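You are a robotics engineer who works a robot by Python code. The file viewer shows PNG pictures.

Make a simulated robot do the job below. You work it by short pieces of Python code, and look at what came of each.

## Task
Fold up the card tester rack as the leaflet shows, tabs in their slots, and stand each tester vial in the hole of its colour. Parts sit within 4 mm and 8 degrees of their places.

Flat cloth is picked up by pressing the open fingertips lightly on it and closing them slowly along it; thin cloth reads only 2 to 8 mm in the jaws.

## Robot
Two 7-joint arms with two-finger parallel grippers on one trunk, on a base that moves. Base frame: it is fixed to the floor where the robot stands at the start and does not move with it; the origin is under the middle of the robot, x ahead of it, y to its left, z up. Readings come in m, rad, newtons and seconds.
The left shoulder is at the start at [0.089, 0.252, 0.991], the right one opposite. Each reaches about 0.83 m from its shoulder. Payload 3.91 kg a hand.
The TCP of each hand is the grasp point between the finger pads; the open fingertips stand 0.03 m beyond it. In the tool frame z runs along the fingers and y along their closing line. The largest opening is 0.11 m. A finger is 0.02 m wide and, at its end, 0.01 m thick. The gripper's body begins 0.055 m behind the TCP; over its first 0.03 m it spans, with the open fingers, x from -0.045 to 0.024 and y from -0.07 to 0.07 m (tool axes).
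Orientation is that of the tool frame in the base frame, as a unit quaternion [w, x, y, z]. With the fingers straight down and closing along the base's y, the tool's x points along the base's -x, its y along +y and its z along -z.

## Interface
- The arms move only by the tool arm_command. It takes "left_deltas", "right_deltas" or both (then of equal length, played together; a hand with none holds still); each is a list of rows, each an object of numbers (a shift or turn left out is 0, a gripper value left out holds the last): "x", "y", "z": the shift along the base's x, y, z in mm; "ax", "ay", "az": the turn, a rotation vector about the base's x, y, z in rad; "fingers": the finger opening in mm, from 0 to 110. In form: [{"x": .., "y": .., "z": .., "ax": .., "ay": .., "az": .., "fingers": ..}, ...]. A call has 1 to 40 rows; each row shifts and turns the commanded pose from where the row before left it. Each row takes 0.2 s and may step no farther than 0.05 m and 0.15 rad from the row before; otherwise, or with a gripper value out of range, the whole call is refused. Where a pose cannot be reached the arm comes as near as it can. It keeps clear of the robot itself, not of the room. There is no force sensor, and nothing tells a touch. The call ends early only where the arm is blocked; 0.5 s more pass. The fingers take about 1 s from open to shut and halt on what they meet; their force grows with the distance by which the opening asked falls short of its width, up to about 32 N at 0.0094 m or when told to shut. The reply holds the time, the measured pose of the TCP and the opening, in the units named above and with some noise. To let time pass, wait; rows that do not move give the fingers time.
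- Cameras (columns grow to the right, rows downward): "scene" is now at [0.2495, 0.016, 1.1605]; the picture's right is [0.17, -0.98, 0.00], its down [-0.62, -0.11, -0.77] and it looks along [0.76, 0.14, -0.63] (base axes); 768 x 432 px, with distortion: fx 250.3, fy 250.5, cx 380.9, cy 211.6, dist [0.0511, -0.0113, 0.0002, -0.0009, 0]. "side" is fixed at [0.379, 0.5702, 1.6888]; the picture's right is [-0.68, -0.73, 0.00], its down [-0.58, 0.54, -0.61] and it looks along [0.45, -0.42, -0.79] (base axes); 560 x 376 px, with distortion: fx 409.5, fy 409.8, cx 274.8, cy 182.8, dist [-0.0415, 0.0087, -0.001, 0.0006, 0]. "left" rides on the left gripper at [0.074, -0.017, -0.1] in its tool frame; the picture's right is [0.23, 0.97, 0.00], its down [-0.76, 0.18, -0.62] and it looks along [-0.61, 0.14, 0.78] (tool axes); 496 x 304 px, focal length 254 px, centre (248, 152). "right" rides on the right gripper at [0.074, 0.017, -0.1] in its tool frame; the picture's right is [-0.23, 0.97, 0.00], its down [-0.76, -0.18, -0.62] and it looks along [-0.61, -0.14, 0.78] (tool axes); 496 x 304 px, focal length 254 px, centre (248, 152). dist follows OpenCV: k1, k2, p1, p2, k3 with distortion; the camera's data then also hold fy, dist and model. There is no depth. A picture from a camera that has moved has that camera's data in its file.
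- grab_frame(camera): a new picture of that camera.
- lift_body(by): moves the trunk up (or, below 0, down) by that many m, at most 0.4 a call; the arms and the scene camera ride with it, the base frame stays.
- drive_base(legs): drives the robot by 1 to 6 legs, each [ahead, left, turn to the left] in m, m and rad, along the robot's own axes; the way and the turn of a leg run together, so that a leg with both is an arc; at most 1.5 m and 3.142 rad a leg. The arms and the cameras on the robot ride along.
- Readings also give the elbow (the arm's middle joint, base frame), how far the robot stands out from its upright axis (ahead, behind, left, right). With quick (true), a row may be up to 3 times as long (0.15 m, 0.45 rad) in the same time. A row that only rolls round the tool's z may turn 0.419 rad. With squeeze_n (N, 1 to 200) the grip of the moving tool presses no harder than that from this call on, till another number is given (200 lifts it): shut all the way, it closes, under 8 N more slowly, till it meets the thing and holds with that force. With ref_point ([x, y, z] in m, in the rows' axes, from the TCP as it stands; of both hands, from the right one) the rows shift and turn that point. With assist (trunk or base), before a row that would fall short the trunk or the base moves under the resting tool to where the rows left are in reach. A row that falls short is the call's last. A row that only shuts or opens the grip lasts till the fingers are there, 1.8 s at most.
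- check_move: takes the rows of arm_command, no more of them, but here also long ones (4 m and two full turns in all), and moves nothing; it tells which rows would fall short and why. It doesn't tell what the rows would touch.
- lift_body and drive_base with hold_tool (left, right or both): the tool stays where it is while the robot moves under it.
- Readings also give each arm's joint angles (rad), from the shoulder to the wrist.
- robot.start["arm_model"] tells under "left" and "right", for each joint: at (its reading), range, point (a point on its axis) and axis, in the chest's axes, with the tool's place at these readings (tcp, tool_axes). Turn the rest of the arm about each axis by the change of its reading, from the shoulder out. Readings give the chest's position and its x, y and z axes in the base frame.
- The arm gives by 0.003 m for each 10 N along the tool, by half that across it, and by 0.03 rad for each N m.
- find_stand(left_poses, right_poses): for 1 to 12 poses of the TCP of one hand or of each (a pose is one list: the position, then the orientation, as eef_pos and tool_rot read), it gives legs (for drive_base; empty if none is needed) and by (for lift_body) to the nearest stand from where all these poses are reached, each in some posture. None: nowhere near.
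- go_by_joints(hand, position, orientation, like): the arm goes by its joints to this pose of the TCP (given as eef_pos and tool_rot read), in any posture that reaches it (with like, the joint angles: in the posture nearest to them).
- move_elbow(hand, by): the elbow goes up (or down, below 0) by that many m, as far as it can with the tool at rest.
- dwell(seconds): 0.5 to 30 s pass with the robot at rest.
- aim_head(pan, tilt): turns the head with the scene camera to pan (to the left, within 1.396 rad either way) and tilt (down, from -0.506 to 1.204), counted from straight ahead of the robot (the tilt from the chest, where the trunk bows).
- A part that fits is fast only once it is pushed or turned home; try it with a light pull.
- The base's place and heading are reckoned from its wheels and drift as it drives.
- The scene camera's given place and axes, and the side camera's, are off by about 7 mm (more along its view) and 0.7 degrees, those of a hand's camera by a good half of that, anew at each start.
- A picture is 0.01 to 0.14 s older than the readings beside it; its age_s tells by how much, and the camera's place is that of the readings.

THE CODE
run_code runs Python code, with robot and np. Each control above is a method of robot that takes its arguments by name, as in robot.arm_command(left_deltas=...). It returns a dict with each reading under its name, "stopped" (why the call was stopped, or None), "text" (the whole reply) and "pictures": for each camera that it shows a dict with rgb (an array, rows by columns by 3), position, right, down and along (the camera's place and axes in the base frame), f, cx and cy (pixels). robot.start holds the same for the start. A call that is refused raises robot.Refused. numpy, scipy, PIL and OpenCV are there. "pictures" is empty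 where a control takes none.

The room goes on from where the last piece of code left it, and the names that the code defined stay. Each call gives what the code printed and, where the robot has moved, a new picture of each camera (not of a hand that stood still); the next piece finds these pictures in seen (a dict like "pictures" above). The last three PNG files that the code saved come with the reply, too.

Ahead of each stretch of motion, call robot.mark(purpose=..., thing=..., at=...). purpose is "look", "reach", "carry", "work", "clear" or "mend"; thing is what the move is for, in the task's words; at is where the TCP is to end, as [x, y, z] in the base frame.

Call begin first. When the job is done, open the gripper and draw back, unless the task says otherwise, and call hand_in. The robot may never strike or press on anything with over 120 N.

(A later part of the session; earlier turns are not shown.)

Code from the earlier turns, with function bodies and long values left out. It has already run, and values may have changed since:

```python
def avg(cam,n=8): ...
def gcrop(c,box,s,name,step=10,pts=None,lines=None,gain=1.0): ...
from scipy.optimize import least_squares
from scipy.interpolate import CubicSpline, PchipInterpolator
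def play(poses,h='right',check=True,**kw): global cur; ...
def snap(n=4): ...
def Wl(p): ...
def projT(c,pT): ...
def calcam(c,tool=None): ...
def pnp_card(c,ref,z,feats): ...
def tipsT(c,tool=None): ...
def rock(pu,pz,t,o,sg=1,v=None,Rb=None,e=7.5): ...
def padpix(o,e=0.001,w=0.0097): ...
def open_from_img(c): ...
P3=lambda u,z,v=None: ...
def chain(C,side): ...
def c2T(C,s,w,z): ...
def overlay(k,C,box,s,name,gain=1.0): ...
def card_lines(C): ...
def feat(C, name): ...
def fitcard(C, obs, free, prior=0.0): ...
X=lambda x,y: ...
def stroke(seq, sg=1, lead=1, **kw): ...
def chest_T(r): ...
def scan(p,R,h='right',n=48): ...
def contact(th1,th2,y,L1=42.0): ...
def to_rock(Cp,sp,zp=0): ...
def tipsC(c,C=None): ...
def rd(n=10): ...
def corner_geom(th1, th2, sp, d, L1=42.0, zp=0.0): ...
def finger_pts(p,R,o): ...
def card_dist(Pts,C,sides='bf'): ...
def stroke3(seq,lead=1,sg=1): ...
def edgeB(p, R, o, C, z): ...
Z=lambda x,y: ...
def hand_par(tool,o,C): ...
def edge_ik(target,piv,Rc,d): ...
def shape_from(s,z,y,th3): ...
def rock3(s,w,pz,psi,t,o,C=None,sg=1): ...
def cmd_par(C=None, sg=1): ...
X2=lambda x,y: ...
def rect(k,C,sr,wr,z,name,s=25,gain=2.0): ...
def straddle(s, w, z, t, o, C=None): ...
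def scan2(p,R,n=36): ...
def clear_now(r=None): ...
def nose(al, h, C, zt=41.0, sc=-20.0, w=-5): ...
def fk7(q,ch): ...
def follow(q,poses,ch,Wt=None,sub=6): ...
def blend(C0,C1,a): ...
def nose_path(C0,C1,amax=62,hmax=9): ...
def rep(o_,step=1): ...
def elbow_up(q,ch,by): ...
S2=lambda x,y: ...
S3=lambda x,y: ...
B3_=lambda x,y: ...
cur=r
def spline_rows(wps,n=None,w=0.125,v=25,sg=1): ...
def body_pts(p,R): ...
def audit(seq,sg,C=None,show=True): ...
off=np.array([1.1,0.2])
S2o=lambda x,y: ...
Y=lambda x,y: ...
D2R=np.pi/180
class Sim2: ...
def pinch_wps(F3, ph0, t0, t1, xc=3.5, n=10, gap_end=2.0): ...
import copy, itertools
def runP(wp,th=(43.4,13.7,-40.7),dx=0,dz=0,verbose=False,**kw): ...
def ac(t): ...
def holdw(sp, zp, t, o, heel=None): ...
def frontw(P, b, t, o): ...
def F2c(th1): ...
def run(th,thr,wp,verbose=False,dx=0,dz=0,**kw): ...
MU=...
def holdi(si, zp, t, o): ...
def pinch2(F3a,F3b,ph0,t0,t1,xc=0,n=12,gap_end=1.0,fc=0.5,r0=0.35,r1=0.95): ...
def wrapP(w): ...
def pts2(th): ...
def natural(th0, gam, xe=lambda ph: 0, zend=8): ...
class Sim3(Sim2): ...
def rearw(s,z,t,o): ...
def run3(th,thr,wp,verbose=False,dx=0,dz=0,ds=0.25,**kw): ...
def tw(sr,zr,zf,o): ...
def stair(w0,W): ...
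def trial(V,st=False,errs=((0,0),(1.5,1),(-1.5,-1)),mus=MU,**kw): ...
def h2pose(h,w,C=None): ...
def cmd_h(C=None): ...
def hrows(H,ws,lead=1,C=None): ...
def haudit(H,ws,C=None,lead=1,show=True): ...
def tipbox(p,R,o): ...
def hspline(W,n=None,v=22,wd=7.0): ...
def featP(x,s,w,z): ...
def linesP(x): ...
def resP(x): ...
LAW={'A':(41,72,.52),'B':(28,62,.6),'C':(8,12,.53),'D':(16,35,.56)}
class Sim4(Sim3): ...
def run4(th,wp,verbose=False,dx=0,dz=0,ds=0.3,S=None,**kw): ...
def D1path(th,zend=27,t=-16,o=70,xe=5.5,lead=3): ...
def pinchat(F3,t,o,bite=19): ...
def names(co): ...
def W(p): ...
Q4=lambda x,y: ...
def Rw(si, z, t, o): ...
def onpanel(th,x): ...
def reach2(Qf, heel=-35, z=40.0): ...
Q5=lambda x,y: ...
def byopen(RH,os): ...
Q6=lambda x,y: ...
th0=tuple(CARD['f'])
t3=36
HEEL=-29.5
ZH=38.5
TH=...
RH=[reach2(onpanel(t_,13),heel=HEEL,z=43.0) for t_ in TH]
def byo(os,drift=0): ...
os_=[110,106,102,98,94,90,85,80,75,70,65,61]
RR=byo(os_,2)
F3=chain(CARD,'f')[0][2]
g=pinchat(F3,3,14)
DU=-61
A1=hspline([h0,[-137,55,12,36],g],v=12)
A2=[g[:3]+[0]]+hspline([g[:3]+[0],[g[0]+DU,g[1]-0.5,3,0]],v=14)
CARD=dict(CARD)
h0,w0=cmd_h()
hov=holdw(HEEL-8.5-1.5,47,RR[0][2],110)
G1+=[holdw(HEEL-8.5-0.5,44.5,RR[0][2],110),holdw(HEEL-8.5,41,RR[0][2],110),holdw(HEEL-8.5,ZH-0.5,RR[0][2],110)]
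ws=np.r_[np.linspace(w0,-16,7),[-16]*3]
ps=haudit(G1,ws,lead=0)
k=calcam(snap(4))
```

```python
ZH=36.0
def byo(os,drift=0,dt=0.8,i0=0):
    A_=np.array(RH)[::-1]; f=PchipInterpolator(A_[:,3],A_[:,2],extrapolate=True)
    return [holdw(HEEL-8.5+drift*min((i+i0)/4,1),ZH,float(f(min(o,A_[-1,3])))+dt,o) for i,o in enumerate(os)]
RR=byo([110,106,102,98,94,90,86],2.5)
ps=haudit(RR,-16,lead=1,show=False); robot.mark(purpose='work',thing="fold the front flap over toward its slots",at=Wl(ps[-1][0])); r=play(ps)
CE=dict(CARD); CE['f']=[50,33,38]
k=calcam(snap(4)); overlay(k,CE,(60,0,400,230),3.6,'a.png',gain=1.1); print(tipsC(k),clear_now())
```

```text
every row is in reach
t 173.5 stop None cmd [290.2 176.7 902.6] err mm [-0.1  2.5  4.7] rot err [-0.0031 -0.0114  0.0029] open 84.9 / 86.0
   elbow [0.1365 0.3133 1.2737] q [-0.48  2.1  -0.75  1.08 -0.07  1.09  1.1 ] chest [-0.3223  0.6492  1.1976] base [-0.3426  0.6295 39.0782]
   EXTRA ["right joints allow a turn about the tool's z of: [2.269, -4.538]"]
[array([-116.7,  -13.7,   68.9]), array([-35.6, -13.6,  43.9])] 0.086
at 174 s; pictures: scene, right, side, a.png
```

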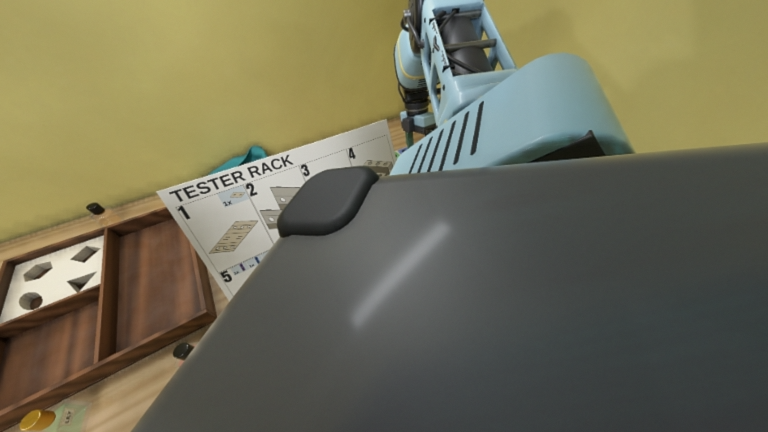

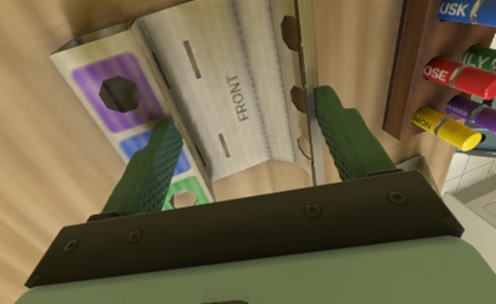

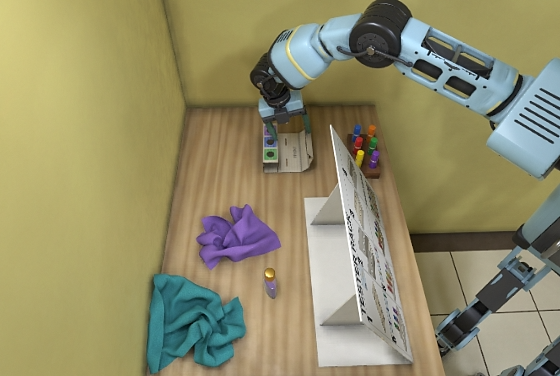

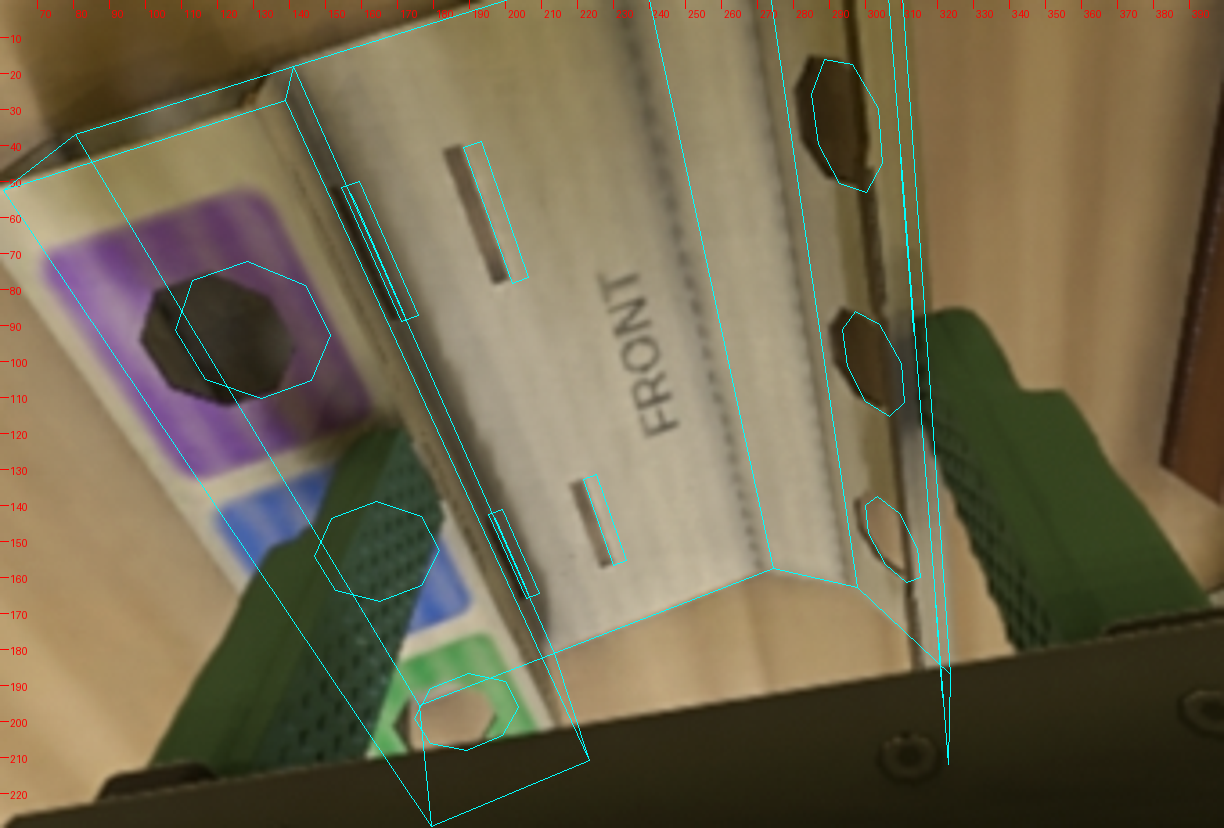

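```python
obs=[(k,('f','slot',-39.7),Q5(477,214)),(k,('f','slot',39.7),Q5(596,523)),(k,('f',0,74.7),Q5(755,576)),(k,('f',1,74.7),Q5(845,584)),(k,('f','hole',-45.8),Q5(832,122)),(k,('f','hole',0),Q5(862,360)),(k,('f','tab',-39.7),Q5(860,70))]
C6=fitcard(CE,obs,['u','v','yaw','f0','f1','f2'],prior=0.02)
overlay(k,C6,(200,0,360,200),5.5,'a.png',gain=1.2)
def relx(C,k):
    P_,d_=chain(C,'f'); out=[]
    for t_ in tipsC(k,C):
        q=t_[[0,2]]-P_[2]; out.append((round(float(q@d_[2]),1),round(float(q@np.array([-d_[2][1],d_[2][0]])),1)))
    return out
print(np.round(chain(C6,'f')[0],1),tipsC(k,C6),relx(C6,k))
```

```text
fit {'u': np.float64(360.6), 'v': np.float64(191.8), 'yaw': np.float64(-1.1), 'f0': np.float64(54.4), 'f1': np.float64(-86.8), 'f2': np.float64(153.9)} res [  2.    1.5  -1.4   0.8   1.3  -0.7  -1.5   3.9  -1.1  -8.9  -3.  -15.4   2.7  16.7]
[[-104.4    0. ]
 [-119.3   20.8]
 [-152.3   -0.2]
 [-138.9   21.7]] [array([-119.6,  -14.7,   68.9]), array([-38.5, -13.6,  43.9])] [(76.0, 8.1), (96.9, -74.2)]
at 174 s; pictures: a.png
```

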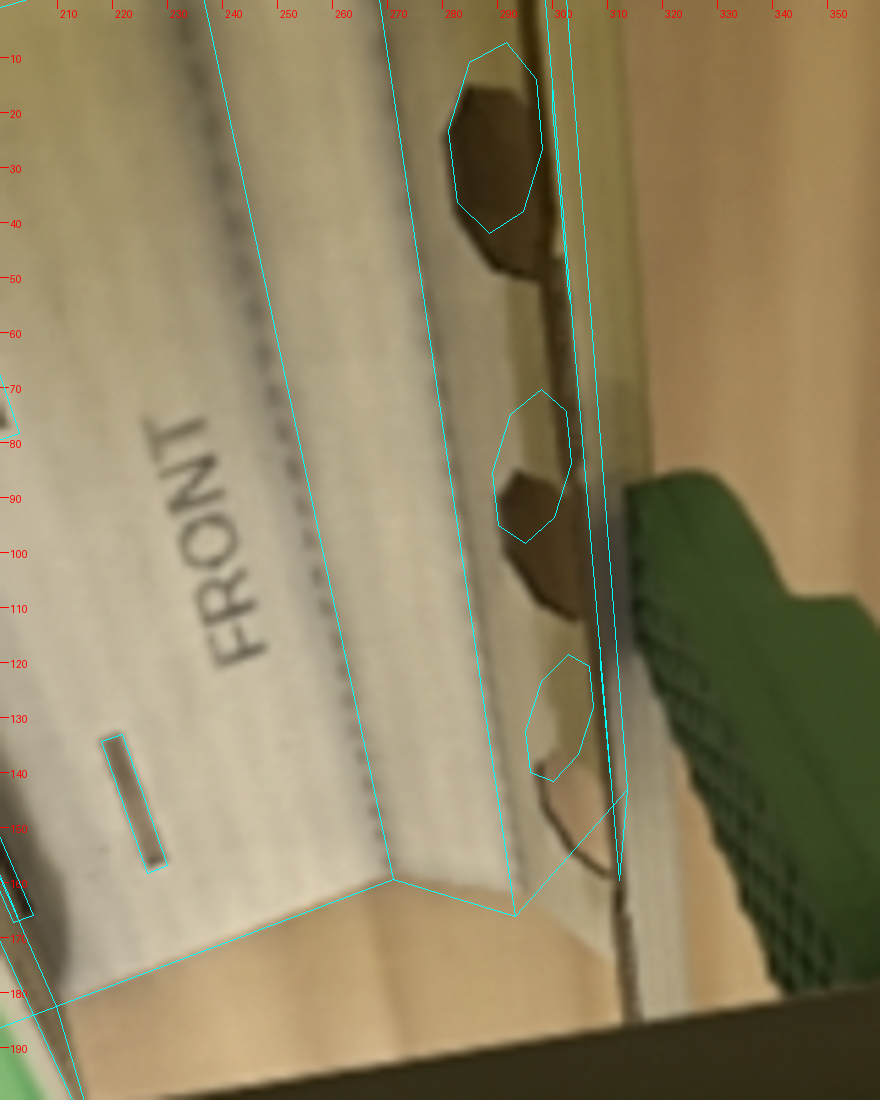

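```python
def fitl(C,pts,lines,free,prior=0.02):
    # lines: (cam,(link index 0..2,distance along,outward offset),[pixels])
    def mk(x):
        D={a:(list(v) if isinstance(v,list) else v) for a,v in C.items()}
        for a,v in zip(free,x):
            if a[-1].isdigit(): D[a[0]][int(a[1])]=float(v)
            else: D[a]=float(v)
        return D
    x0=np.array([C[a[0]][int(a[1])] if a[-1].isdigit() else C[a] for a in free],float)
    def f(x):
        D=mk(x); out=[projT(c_,feat(D,n))[0]-np.array(px) for c_,n,px in pts]; P_,d_=chain(D,'f')
        for c_,(i,al,of),pxs in lines:
            q=P_[i]+al*d_[i]+of*np.array([-d_[i][1],d_[i][0]]); a,b=projT(c_,c2T(D,q[0],np.array([-60,60.]),q[1])); n=np.array([a[1]-b[1],b[0]-a[0]]); n/=np.linalg.norm(n)
            out.append((np.array(pxs)-a)@n)
        return np.concatenate(out+[(x-x0)*prior])
    s=least_squares(f,x0); print('fit',{a:round(float(v),1) for a,v in zip(free,s.x)},'res',np.round(s.fun[:-len(x0)],1)); return mk(s.x)
Q7=lambda x,y:(200+x/5.5,y/5.5)
C6=fitl(CE,[(k,('f','slot',-39.7),Q5(477,214)),(k,('f','slot',39.7),Q5(596,523))],
 [(k,(2,25.7,0.9),[Q7(530,0),Q7(632,1020)]),(k,(2,0,1.8),[Q7(620,0),Q7(690,1010)]),(k,(1,0,0),[Q7(375,0),Q7(520,885)]),(k,(0,0,0),[Q7(180,0),Q7(385,870)]),(k,(1,9.75,0),[Q7(447,140),Q7(497,520)])],['u','v','yaw','f0','f1','f2'])
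overlay(k,C6,(200,0,360,200),4.5,'a.png',gain=1.2); print(np.round(chain(C6,'f')[0],1),tipsC(k,C6),relx(C6,k))
```

```text
fit {'u': 361.4, 'v': 191.7, 'yaw': -0.2, 'f0': 47.5, 'f1': 30.5, 'f2': 53.4} res [-0.4  0.7 -1.9 -0.1 -0.3  0.4  0.1 -0.1  0.2 -0.   1.1  1.1 -0.5  0.3]
[[-104.4    0. ]
 [-121.7   18.9]
 [-129.8   57.1]
 [-112.9   76.4]] [array([-120.6,  -12.7,   68.9]), array([-39.5, -12.9,  43.9])] [(15.0, 0.8), (49.8, -76.5)]
at 174 s; pictures: a.png
```

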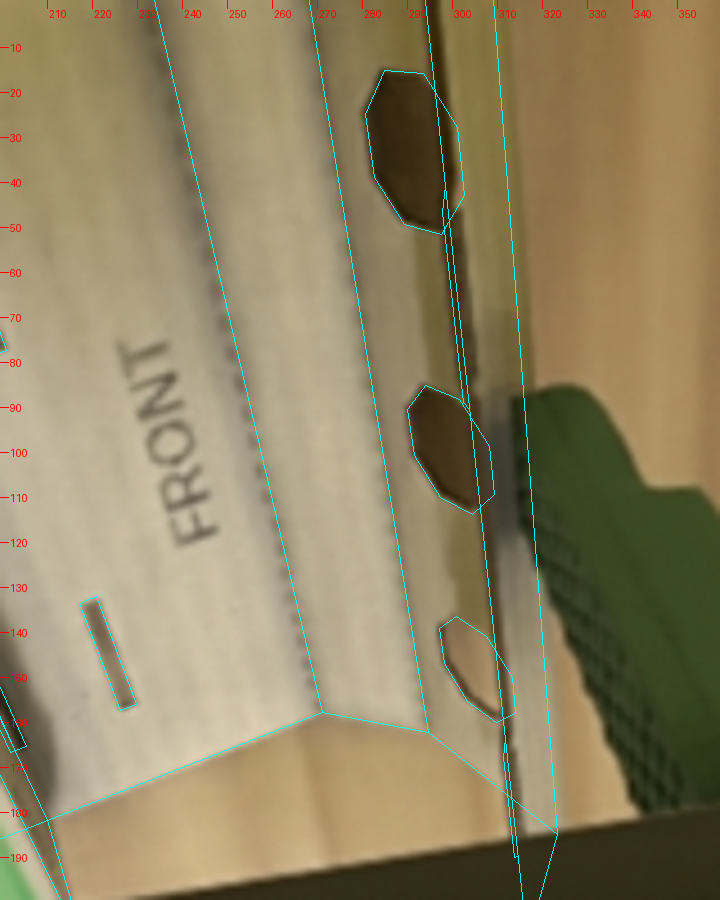

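```python
CARD=C6; h0,w0=cmd_h(); print(np.round(h0,1),round(w0,1))
hs=h0[0]+np.cos(h0[2]*D2R)*(h0[3]/2+8.5)+np.sin(h0[2]*D2R); print('heel s cmd',hs)
TH=[(47.5,30.5,53.4),(50,38,54),(52,46,55),(54,54,55),(55,62,55),(55,70,55),(55,76,55)]
RH=[reach2(onpanel(t_,14.5),heel=hs,z=41.4) for t_ in TH]; print(np.round(RH,1))
A_=np.array(RH)[::-1]; ft=PchipInterpolator(A_[:,3],A_[:,2],extrapolate=True)
os_=[81,76,71,66,61,56,51,47]
RR=[holdw(hs-8.5,ZH,float(ft(o))+0.6,o) for o in os_]; print(np.round(RR,1))
Qa=onpanel((55,73,55),14.5); Qb=onpanel((55,78,53),14.0)
LO=[holdw(hs-8.5,39.5,float(ft(43.5)),43.5),frontw(Qa+[0,-1],0,8,40),frontw((Qa+Qb)/2+[0,-1],0,1,33),frontw(Qb+[0,-.5],0,-5,23),frontw(Qb+[0,-.5],0,-8,13),frontw(Qb+[0,-.5],0,-8,6)]
print(np.round(LO,1))
pre=[holdw(hs-8.5-2,38,t_,o_) for t_,o_ in ((10,110),(12,102),(14.5,94),(17,85))]
for law in 'CEF':
    for m in MU[:4]:
        S=run4((42.5,13.8,36.8),pre+[[h[0],h[1]+1,h[2],h[3]] for h in RR+LO],law=law,**m); O_,A_=S.frames()
        print(law,S.st(),'front',np.round(A_[3].T@(O_[4]-O_[3]),1),'rear',np.round(A_[3].T@(O_[5]-O_[3]),1),S.con())
S.draw('a.png',idx=range(len(S.log)-8,len(S.log)),cols=4,sc=2,box=(-145,-8,5,100))
```

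```text
[-80.3  51.9  17.8  86. ] -15.2
heel s cmd -30.954799502118075
[[-80.5  56.6  17.1  86. ]
 [-75.6  56.6  18.9  76.7]
 [-71.   55.7  19.8  67.3]
 [-66.7  54.1  19.6  58.1]
 [-63.3  51.8  18.   50.3]
 [-60.8  49.2  14.7  44.2]
 [-59.2  46.9  11.1  40.1]]
[[-77.7  51.8  18.8  81. ]
 [-75.1  51.6  19.6  76. ]
 [-72.6  51.2  20.2  71. ]
 [-70.2  50.5  20.4  66. ]
 [-67.9  49.6  20.3  61. ]
 [-65.6  48.6  20.1  56. ]
 [-63.5  47.   18.8  51. ]
 [-61.8  45.4  17.1  47. ]]
[[-60.5  47.   14.2  43.5]
 [-60.6  49.    8.   40. ]
 [-62.9  50.1   1.   33. ]
 [-66.8  50.4  -5.   23. ]
 [-71.9  50.3  -8.   13. ]
 [-75.3  49.8  -8.    6. ]]
C ds -15.0 dz -0.2 b 13.2 th [80 77 29] o 6.0 tab [-45.1  37.8] front [19.8 -2. ] rear [25.9 -2.2] b0-table:0.2 t0-Rs1:0.3 Fp2-L3:0.3
C ds -14.9 dz -0.2 b 13.5 th [80 76 38] o 6.1 tab [-46.2  36.1] front [20.5 -2.9] rear [26.5 -3.7] b0-table:0.3 Fp2-L3:0.2 Rp2-tw:0.3
C ds -15.0 dz -0.2 b 13.3 th [77 78 38] o 6.1 tab [-47.8  36.8] front [22.2 -2.8] rear [28.2 -3.6] b0-table:0.3 t0-Rs1:0.3 Fp2-L3:0.3
C ds -14.9 dz -0.2 b 13.3 th [77 77 38] o 6.1 tab [-47.8  36.7] front [22.1 -2.9] rear [28.1 -3.6] b0-table:0.5 Fp2-L3:0.4 Rp2-tw:0.4
E ds -13.9 dz -0.3 b 13.9 th [103  72 -50] o 7.2 tab [-45.1  52.1] front [12.7 -1.4] rear [16.1  4.9] b0-table:1.3 Fp1-L3:3.6 Rp2-tw:1.0 Ei-Rpad:3.2
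E ds -14.8 dz -0.2 b 13.5 th [80 75 39] o 6.1 tab [-46.6  35.9] front [20.7 -3.1] rear [26.7 -4. ] b0-table:0.3 Fp2-L3:0.3 Rp2-tw:0.4
E ds -15.0 dz -0.2 b 13.3 th [81 75 38] o 6.1 tab [-45.8  36.1] front [20. -3.] rear [26.  -3.8] b0-table:0.3 t0-Rs1:0.3 Fp2-L3:0.4
E ds -14.9 dz -0.2 b 13.3 th [81 74 38] o 6.1 tab [-45.7  36. ] front [19.8 -3. ] rear [25.8 -3.9] b0-table:0.5 Fp2-L3:0.4 Rp2-tw:0.4
F ds -13.7 dz -0.3 b 13.9 th [105  68 -50] o 7.4 tab [-45.   53.6] front [11.4 -1.4] rear [14.6  5.3] b0-table:1.6 Fp1-L3:4.2 Rp2-tw:1.4 Ei-Rpad:3.6
F ds -14.9 dz -0.2 b 13.3 th [87 70 37] o 6.1 tab [-42.8  35.1] front [16.8 -3.1] rear [22.8 -4. ] b0-table:0.3 Fp2-L3:0.2 Rp2-tw:0.5
F ds -15.0 dz -0.2 b 13.3 th [78 77 37] o 6.1 tab [-47.   36.7] front [21.3 -2.8] rear [27.4 -3.5] b0-table:0.3 t0-Rs1:0.3 Fp2-L3:0.4
F ds -14.6 dz -0.3 b 13.6 th [83 73 36] o 6.1 tab [-44.5  35.8] front [18.7 -2.8] rear [24.8 -3.6] b0-table:0.7 Fp2-L3:0.5 Rp2-tw:0.6
at 174 s; pictures: a.png
```

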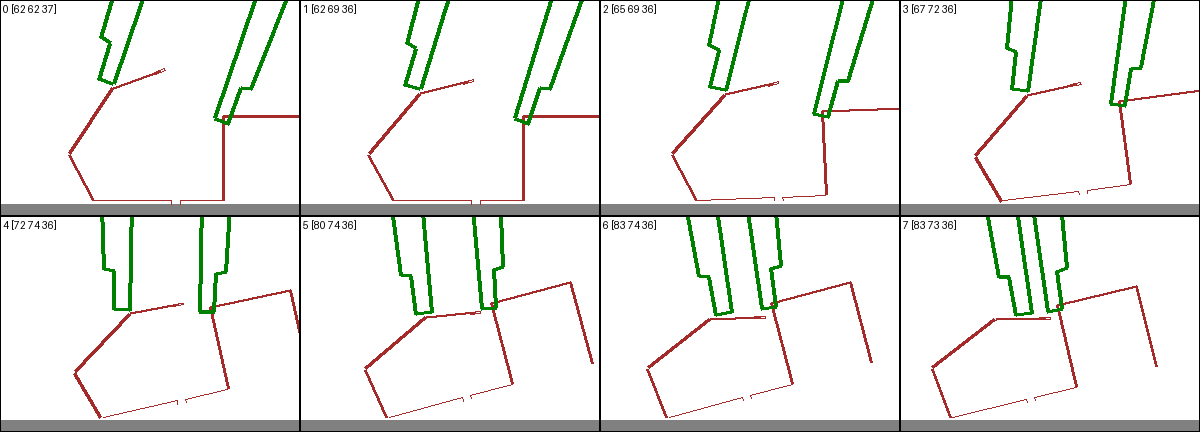

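```python
pre=[holdw(hs-8.5-0,45,10,112)]+[holdw(hs-8.5,37.5,t_,o_) for t_,o_ in ((10,112),(12,102),(14.5,94),(17,85))]
for law in 'CEF':
    for m in MU[:4]:
        S=run4((42.5,13.8,36.8),pre,law=law,**m); s1=np.round(S.x[3:6]/D2R)
        S=run4(None,[[h[0],h[1]+1,h[2],h[3]] for h in RR+LO],S=S); O_,A_=S.frames()
        print(law,s1,S.st(),'front',np.round(A_[3].T@(O_[4]-O_[3]),1),'rear',np.round(A_[3].T@(O_[5]-O_[3]),1),S.con())
S.draw('a.png',idx=range(len(S.log)-8,len(S.log)),cols=4,sc=2,box=(-145,-8,5,100))
```

```text
C [58. 24. 37.] ds  -0.0 dz -0.0 b  0.0 th [64 77 37] o 6.0 tab [-58.1  50.2] front [ 7.6 -2.4] rear [13.5 -2.9] b0-table:0.9 b1-table:0.2 a3-Fs1:0.9
C [49. 35. 38.] ds  -0.1 dz -0.0 b  0.0 th [55 82 40] o 5.9 tab [-62.7  50. ] front [12.3 -2.5] rear [18.2 -3. ] b0-table:1.1 Fp2-L3:1.0
C [56. 27. 40.] ds  -0.0 dz -0.0 b  0.0 th [58 80 40] o 5.9 tab [-61.2  49.5] front [10.7 -2.7] rear [16.6 -3.3] b0-table:1.1 b1-table:0.2 Fp2-L3:1.0
C [57. 25. 40.] ds  -0.0 dz -0.0 b  0.0 th [61 78 37] o 5.9 tab [-59.3  50.4] front [ 8.8 -2.4] rear [14.7 -2.9] b0-table:1.1 b1-table:0.2 a3-Fs1:0.2 a3-Fs2:0.2 Fp2-L3:0.7
E [58. 24. 37.] ds  -0.0 dz -0.0 b  0.0 th [70 71 36] o 6.0 tab [-54.8  50.2] front [ 4.2 -2.2] rear [10.1 -2.8] b0-table:1.0 b1-table:0.3 a3-Fs1:1.0
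E [49. 35. 38.] ds  -0.0 dz -0.0 b  0.0 th [56 81 45] o 5.9 tab [-62.6  48.2] front [12.  -3.2] rear [17.9 -4.1] b0-table:1.4 Fp2-L3:1.3
E [56. 27. 40.] ds  -0.0 dz -0.0 b  0.0 th [58 80 41] o 5.9 tab [-61.   49.2] front [10.6 -2.8] rear [16.4 -3.5] b0-table:1.4 Fp2-L3:1.3
E [57. 25. 40.] ds  -0.0 dz -0.0 b  0.0 th [63 77 36] o 5.9 tab [-58.3  50.8] front [ 7.8 -2.3] rear [13.7 -2.7] b0-table:1.3 b1-table:0.2 a3-Fs1:1.2
F [60. 23. 37.] ds  -0.0 dz -0.0 b  0.0 th [69 72 36] o 5.9 tab [-55.5  50.5] front [ 5.  -2.2] rear [10.9 -2.8] b0-table:1.2 b1-table:0.3 a3-Fs1:1.2
F [49. 35. 38.] ds  -0.0 dz -0.0 b  0.0 th [55 82 37] o 5.9 tab [-62.8  51.1] front [12.4 -2.1] rear [18.3 -2.4] b0-table:1.5 b1-table:0.2 Fp2-L3:1.4
F [55. 27. 40.] ds  -0.0 dz -0.0 b  0.0 th [59 79 40] o 5.9 tab [-60.5  49.5] front [10.  -2.7] rear [15.9 -3.4] b0-table:1.6 b1-table:0.2 Fp2-L3:1.5
F [57. 25. 40.] ds  -0.0 dz -0.0 b  0.0 th [62 77 35] o 5.9 tab [-59.   51.2] front [ 8.5 -2.2] rear [14.4 -2.5] b0-table:1.6 b1-table:0.2 a3-Fs1:0.5 a3-Fs2:0.5 Fp2-L3:0.5
at 174 s; pictures: a.png
```

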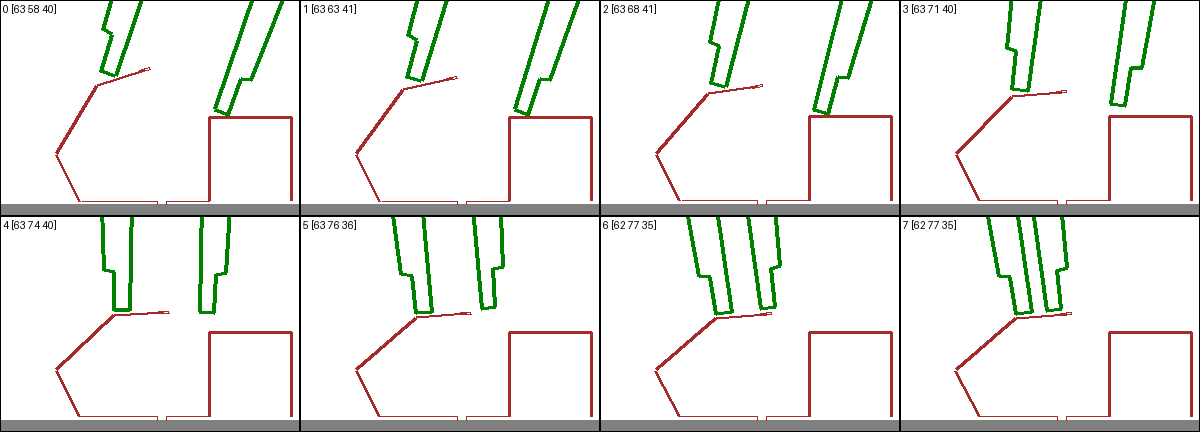

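```python
LAW['G']=(2,8,.5); 
MU2=[dict(mp=1.2,mt=0.5,mtab=0.3,mc=0.3),dict(mp=1.0,mt=1.0,mtab=0.5,mc=0.5),dict(mp=1.5,mt=0.75,mtab=0.35,mc=0.4),dict(mp=1.5,mt=1.2,mtab=0.25,mc=0.3)]
pre=[holdw(hs-8.5-2.5,45,10,114)]+[holdw(hs-8.5+d_,37.0,t_,o_) for d_,t_,o_ in ((-2.5,9.7,114),(-1.5,12.4,102),(0,14.9,94),(0,17.1,85))]
SS=[]
for m in MU2:
    S=run4((42.5,13.8,36.8),pre,law='G',thr=(45,14.5,36.8),k=0.7,**m); s1=np.round(S.x[3:6]/D2R)
    S=run4(None,[[h[0],h[1]+1,h[2],h[3]] for h in RR],S=S); s2=np.round(S.x[3:6]/D2R)
    S=run4(None,[[h[0],h[1]+1,h[2],h[3]] for h in LO],S=S); O_,A_=S.frames(); SS.append(S)
    print(s1,s2,S.st(),'front',np.round(A_[3].T@(O_[4]-O_[3]),1),'rear',np.round(A_[3].T@(O_[5]-O_[3]),1),S.con())
SS[2].draw('a.png',idx=range(len(S.log)-8,len(S.log)),cols=4,sc=2,box=(-145,-8,5,100))
```

```text
[55. 26. 41.] [60. 63. 48.] ds   2.0 dz -0.0 b  0.0 th [55 82 42] o 5.9 tab [-63.1  49.3] front [10.7 -2.8] rear [16.6 -3.5] b0-table:1.4 b1-table:0.2 Fp2-L3:1.3
[49. 32. 47.] [58. 65. 51.] ds   1.7 dz -0.0 b  0.0 th [52 83 46] o 5.9 tab [-65.1  48.3] front [12.7 -3.1] rear [18.6 -4. ] b0-table:1.5 Fp2-L3:1.4
[52. 29. 43.] [59. 64. 49.] ds   1.9 dz -0.0 b  0.0 th [53 82 44] o 5.9 tab [-64.1  48.8] front [11.6 -2.9] rear [17.5 -3.7] b0-table:1.5 Fp2-L3:1.3
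[48. 32. 48.] [56. 65. 52.] ds   1.7 dz -0.0 b  0.0 th [50 83 48] o 5.9 tab [-66.  48.] front [13.7 -3.2] rear [19.5 -4.3] b0-table:1.5 Fp2-L3:1.4
at 174 s; pictures: a.png
```

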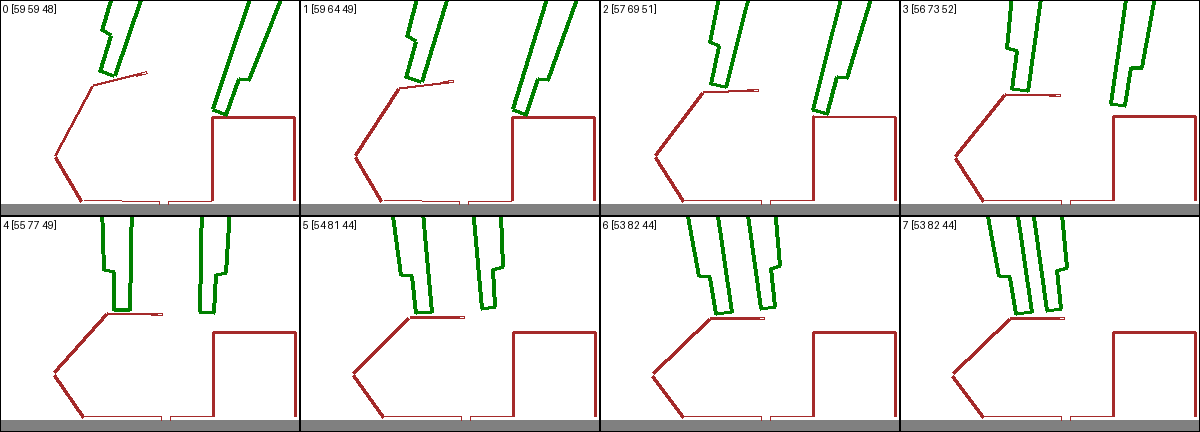

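```python
ps=haudit(RR+LO,w0,lead=1,show=False); print([p_[2] for p_ in ps], min(o_[2] for o_ in follow(cur['right_joint angles'],ps,chest_T(cur),sub=3)))
robot.mark(purpose='work',thing="fold the front flap over toward its slots",at=Wl(ps[-1][0])); r=play(ps)
CE=dict(CARD); CE['f']=[51,82,48]
k=calcam(snap(4)); overlay(k,CE,(130,0,350,210),5,'a.png',gain=1.1); print(tipsC(k),clear_now())
ks=avg('side',4); gcrop(ks,(255,110,335,180),12,'b.png',lines=[projT(ks,l)+np.array(off) for l in card_lines(CE)])
```

```text
every row is in reach
[None, 81.0, 76.0, 71.0, 66.0, 61.0, 56.0, 51.0, 47.0, 43.5, 40.0, 33.0, 23.0, 13.0, 6.0] 0.07595627936399157
t 177.0 stop None cmd [281.8 176.8 901.8] err mm [0.4 2.6 0.8] rot err [-0.0005 -0.0017  0.    ] open 5.7 / 6.0
   elbow [0.0913 0.2782 1.3314] q [ 0.01  2.14 -1.08  1.53  0.04  0.46  0.91] chest [-0.3223  0.6484  1.1968] base [-0.3426  0.6295 39.0782]
   EXTRA ["right joints allow a turn about the tool's z of: [2.793, -4.712]"]
[array([-77.7, -12.6,  50.3]), array([-72. , -12.6,  51.1])] 0.099
at 177 s; pictures: scene, right, side, a.png, b.png
```

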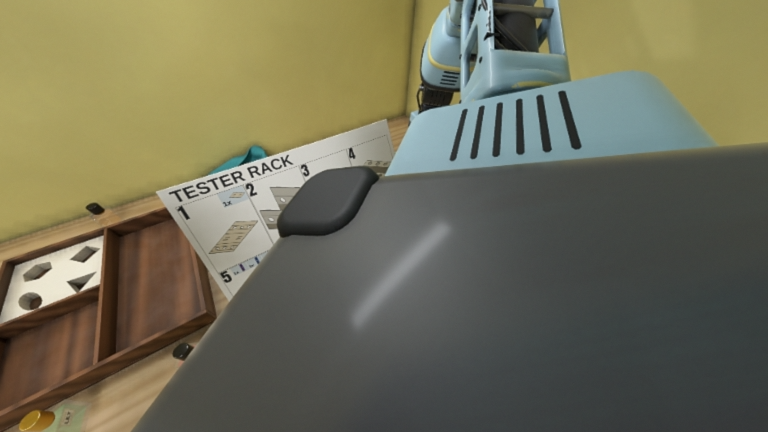

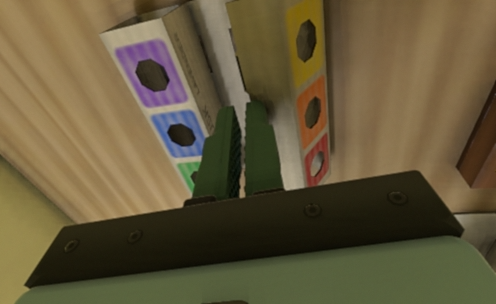

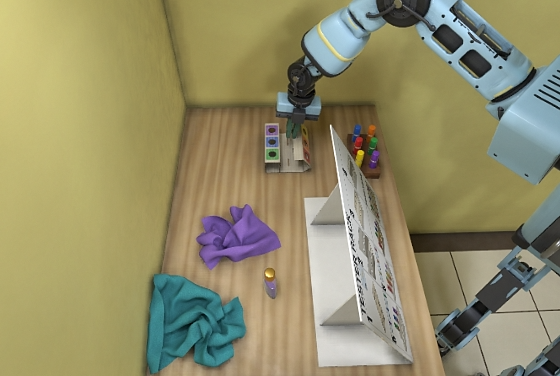

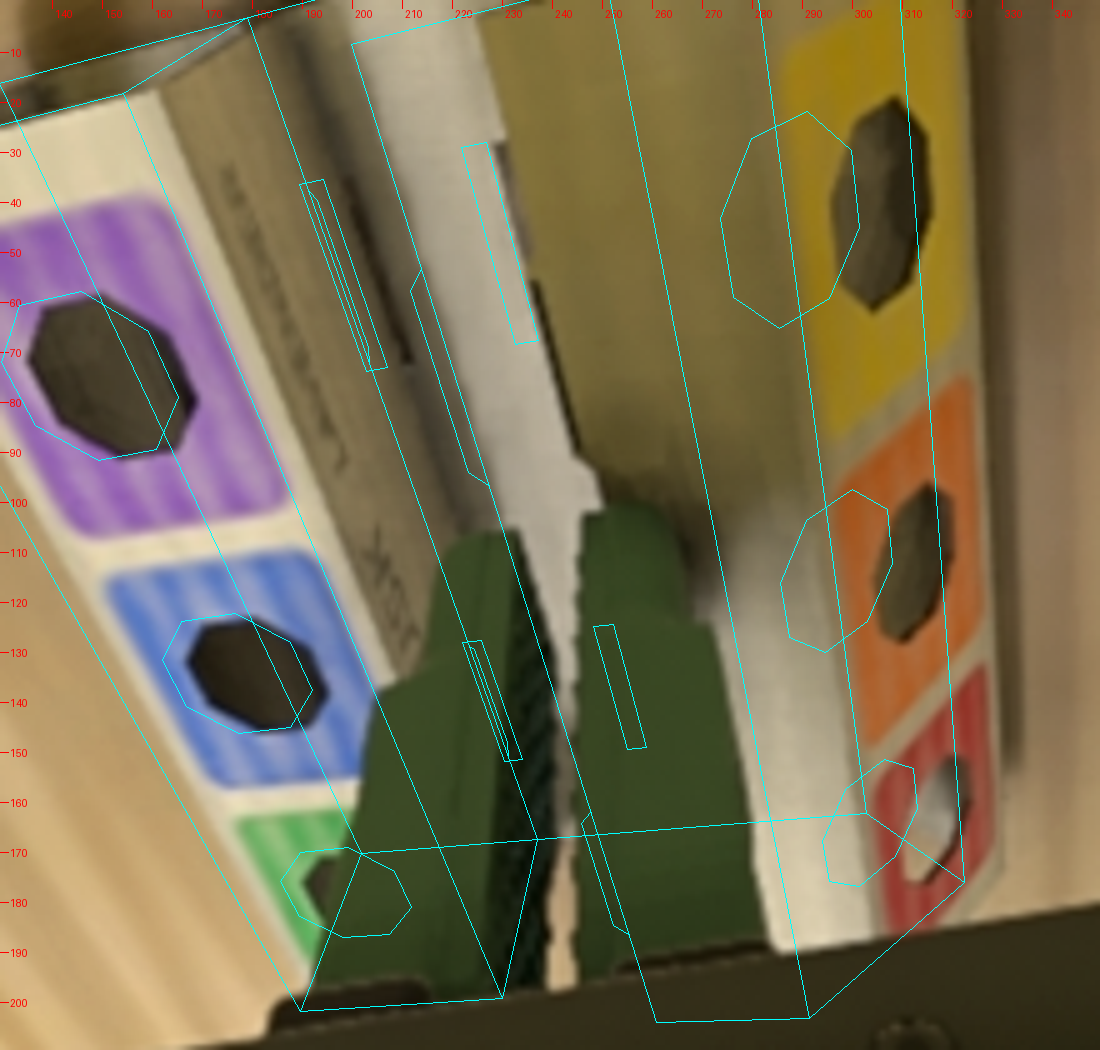

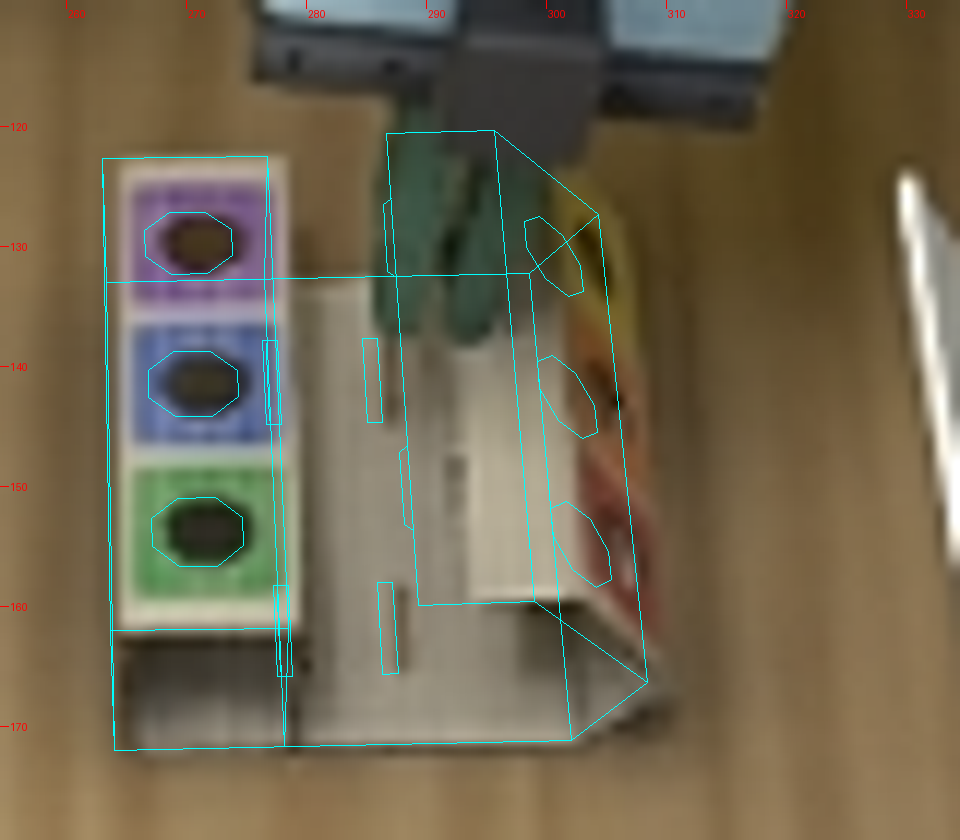

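```python
Q8=lambda x,y:(130+x/5,y/5)
CE['u']-=3.5; CE['f']=[47,76,66]
def feat2(C,al,of,w,i=1):
    P_,d_=chain(C,'f'); q=P_[i]+al*d_[i]+of*np.array([-d_[i][1],d_[i][0]]); return c2T(C,q[0],w,q[1])
_feat0=globals().get('_feat0',feat)
def feat(C,name):
    if name[0]=='x': return feat2(C,*name[1:])
    return _feat0(C,name)
pts=[(k,('b','hole',-45.8),Q8(112,376)),(k,('b','hole',0),Q8(258,674)),(k,('x',20,0.9,-45.8,1),Q8(882,204)),(k,('x',20,0.9,0,1),Q8(913,563)),(k,('x',20,0.9,45.8,1),Q8(936,820)),
     (ks,('x',25.7,1.8,74.7,2),S2o(470,600)),(ks,('x',0,1.8,74.7,2),S2o(578,597)),(ks,('f','slot',39.7),S2o(402,630))]
lines=[(k,(2,25.7,1.8),[Q8(478,5),Q8(603,500)]),(k,(1,0,1.8),[Q8(962,5),Q8(1003,860)])]
C7=fitl(CE,pts,lines,['u','v','yaw','f0','f1','f2'])
overlay(k,C7,(130,0,350,210),4.5,'a.png',gain=1.1); print(np.round(chain(C7,'f')[0],1),tipsC(k,C7),relx(C7,k))
gcrop(ks,(255,110,335,180),11,'b.png',lines=[projT(ks,l)+np.array(off) for l in card_lines(C7)])
```

```text
fit {'u': 358.1, 'v': 192.0, 'yaw': -0.1, 'f0': 43.7, 'f1': 77.0, 'f2': 75.6} res [-0.2 -0.2 -0.5 -0.4 -0.3  0.3 -0.   0.3  0.   0.1  0.6  0.9  1.1 -0.9  0.  -0.1 -0.2 -0.   0.5  0.3]
[[-104.4    0. ]
 [-122.9   17.7]
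 [-103.    51.3]
 [ -78.3   44.1]] [array([-74.4, -12.7,  50.3]), array([-68.8, -12.7,  51.1])] [(27.7, 7.0), (32.8, 9.4)]
at 177 s; pictures: a.png, b.png
```

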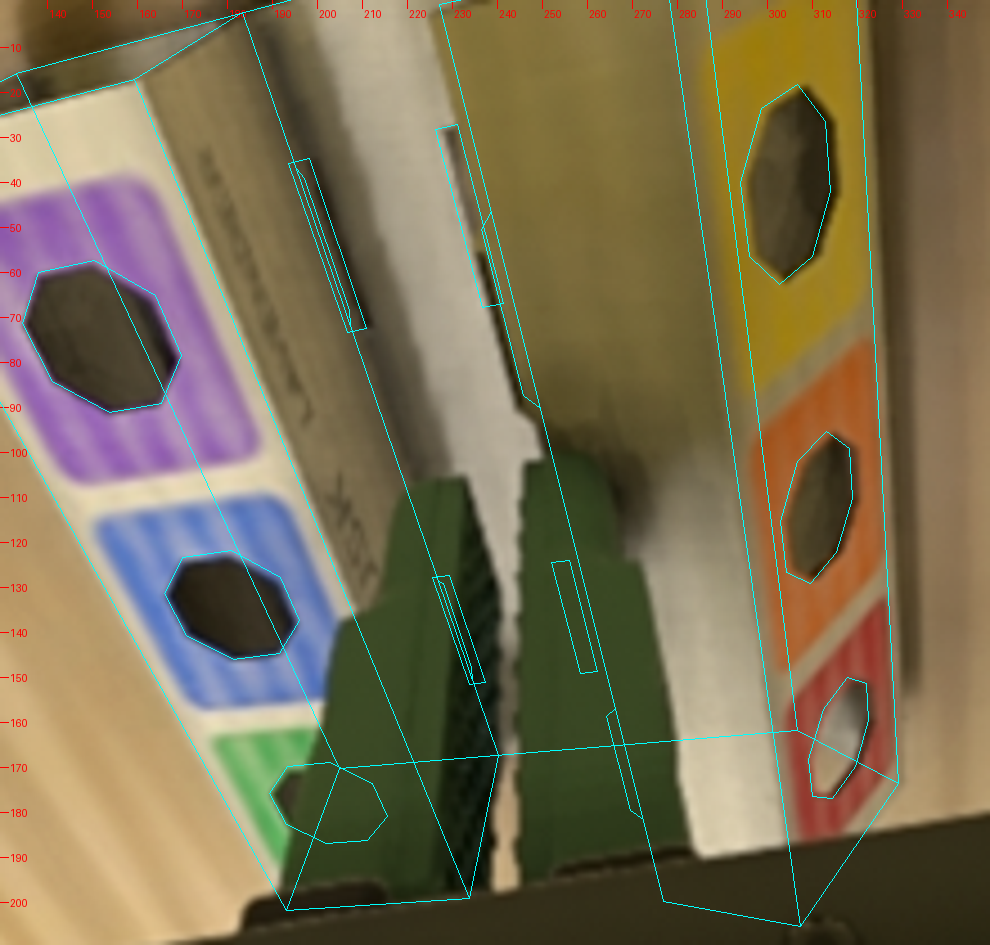

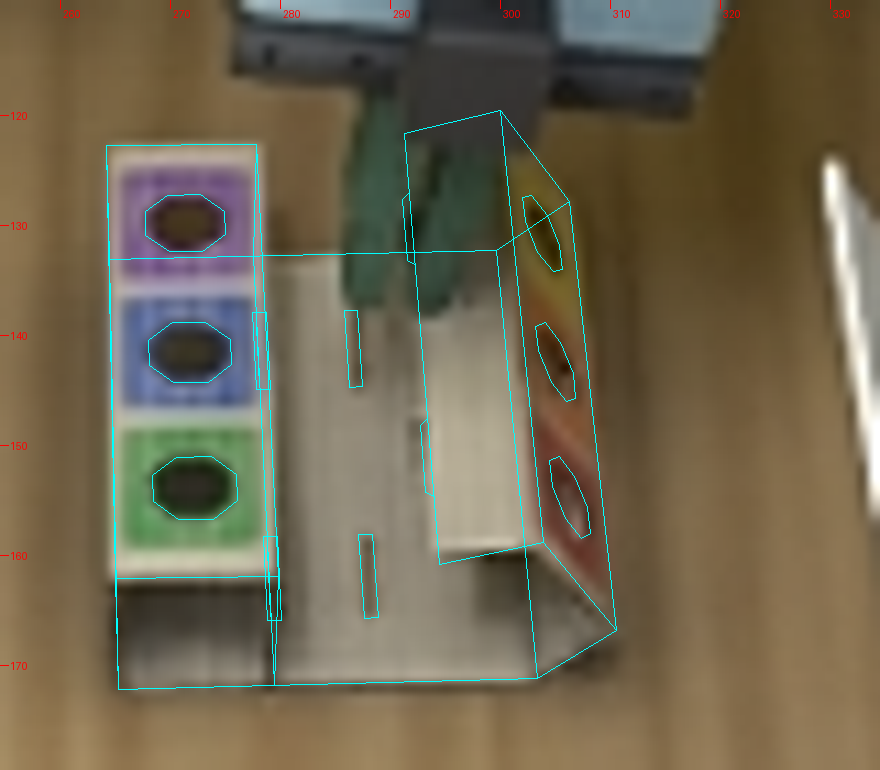

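```python
CARD=C7; h0,w0=cmd_h(); print(np.round(h0,1),w0)
UP=[]
for f in (0.08,0.22,0.4,0.6,0.8,0.95):
    th=(44,76-36*f,73-36*f); t=-8-7*min(f/0.6,1); a,c=ac(t); ph=sum(th)
    q=onpanel(th,19.5)+8.5*c if ph>180+t else onpanel(th,25.7)+2.3*c
    UP.append(frontw(q+[0,-0.6],0,t,6))
Er=onpanel((44,40,37),25.7); print('E at rest',Er)
UP+=[frontw(Er+[0,3.5],0,-15,6),rearw(Er[0]+0,Er[1]+8,-15,24),rearw(Er[0]-4,Er[1]+8,-15,46),rearw(Er[0]-6,Er[1]+6,-15,64)]
print(np.round(UP,1))
S=run4(None,[[h0[0]+5,h0[1]+1,h0[2],6]],S=copy.deepcopy(SS[1])) if False else None
ps=haudit(UP,w0,lead=1,show=False); print([p_[2] for p_ in ps])
robot.mark(purpose='reach',thing="edge of the rack's front flap",at=Wl(ps[-1][0])); r=play(ps)
CE=dict(CARD); CE['f']=[44,40,37]
k=calcam(snap(4)); overlay(k,CE,(50,0,300,210),4.6,'a.png',gain=1.2); print(tipsC(k),clear_now())
ks=avg('side',4); gcrop(ks,(255,110,335,180),12,'b.png',lines=[projT(ks,l)+np.array(off) for l in card_lines(CE)])
```

```text
[-72.1  49.9  -8.    6. ] -15.29682505402567
E at rest [-115.2086   79.6253]
[[ -74.1   53.1   -8.9    6. ]
 [ -77.4   58.3  -10.6    6. ]
 [ -82.9   64.7  -12.7    6. ]
 [ -90.7   71.7  -15.     6. ]
 [ -99.8   77.   -15.     6. ]
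 [-107.4   79.7  -15.     6. ]
 [-112.3   83.9  -15.     6. ]
 [-126.8   84.5  -15.    24. ]
 [-141.4   81.7  -15.    46. ]
 [-152.1   77.3  -15.    64. ]]
every row is in reach
[None, None, None, None, None, None, None, None, 24.0, 46.0, 64.0]
t 179.6 stop None cmd [198.2 176.9 928.6] err mm [-0.3  2.4  0.3] rot err [-0.0047 -0.0056 -0.0034] open 63.5 / 64.0
   elbow [0.0154 0.2454 1.3802] q [ 0.45  2.28 -1.44  1.92  0.06  0.18  0.7 ] chest [-0.3223  0.6484  1.1968] base [-0.3426  0.6295 39.0782]
   EXTRA ["right joints allow a turn about the tool's z of: [3.316, -4.887]"]
[array([-182.8,  -13. ,   69.4]), array([-121.6,  -13.1,   86.2])] 0.13
at 180 s; pictures: scene, right, side, a.png, b.png
```

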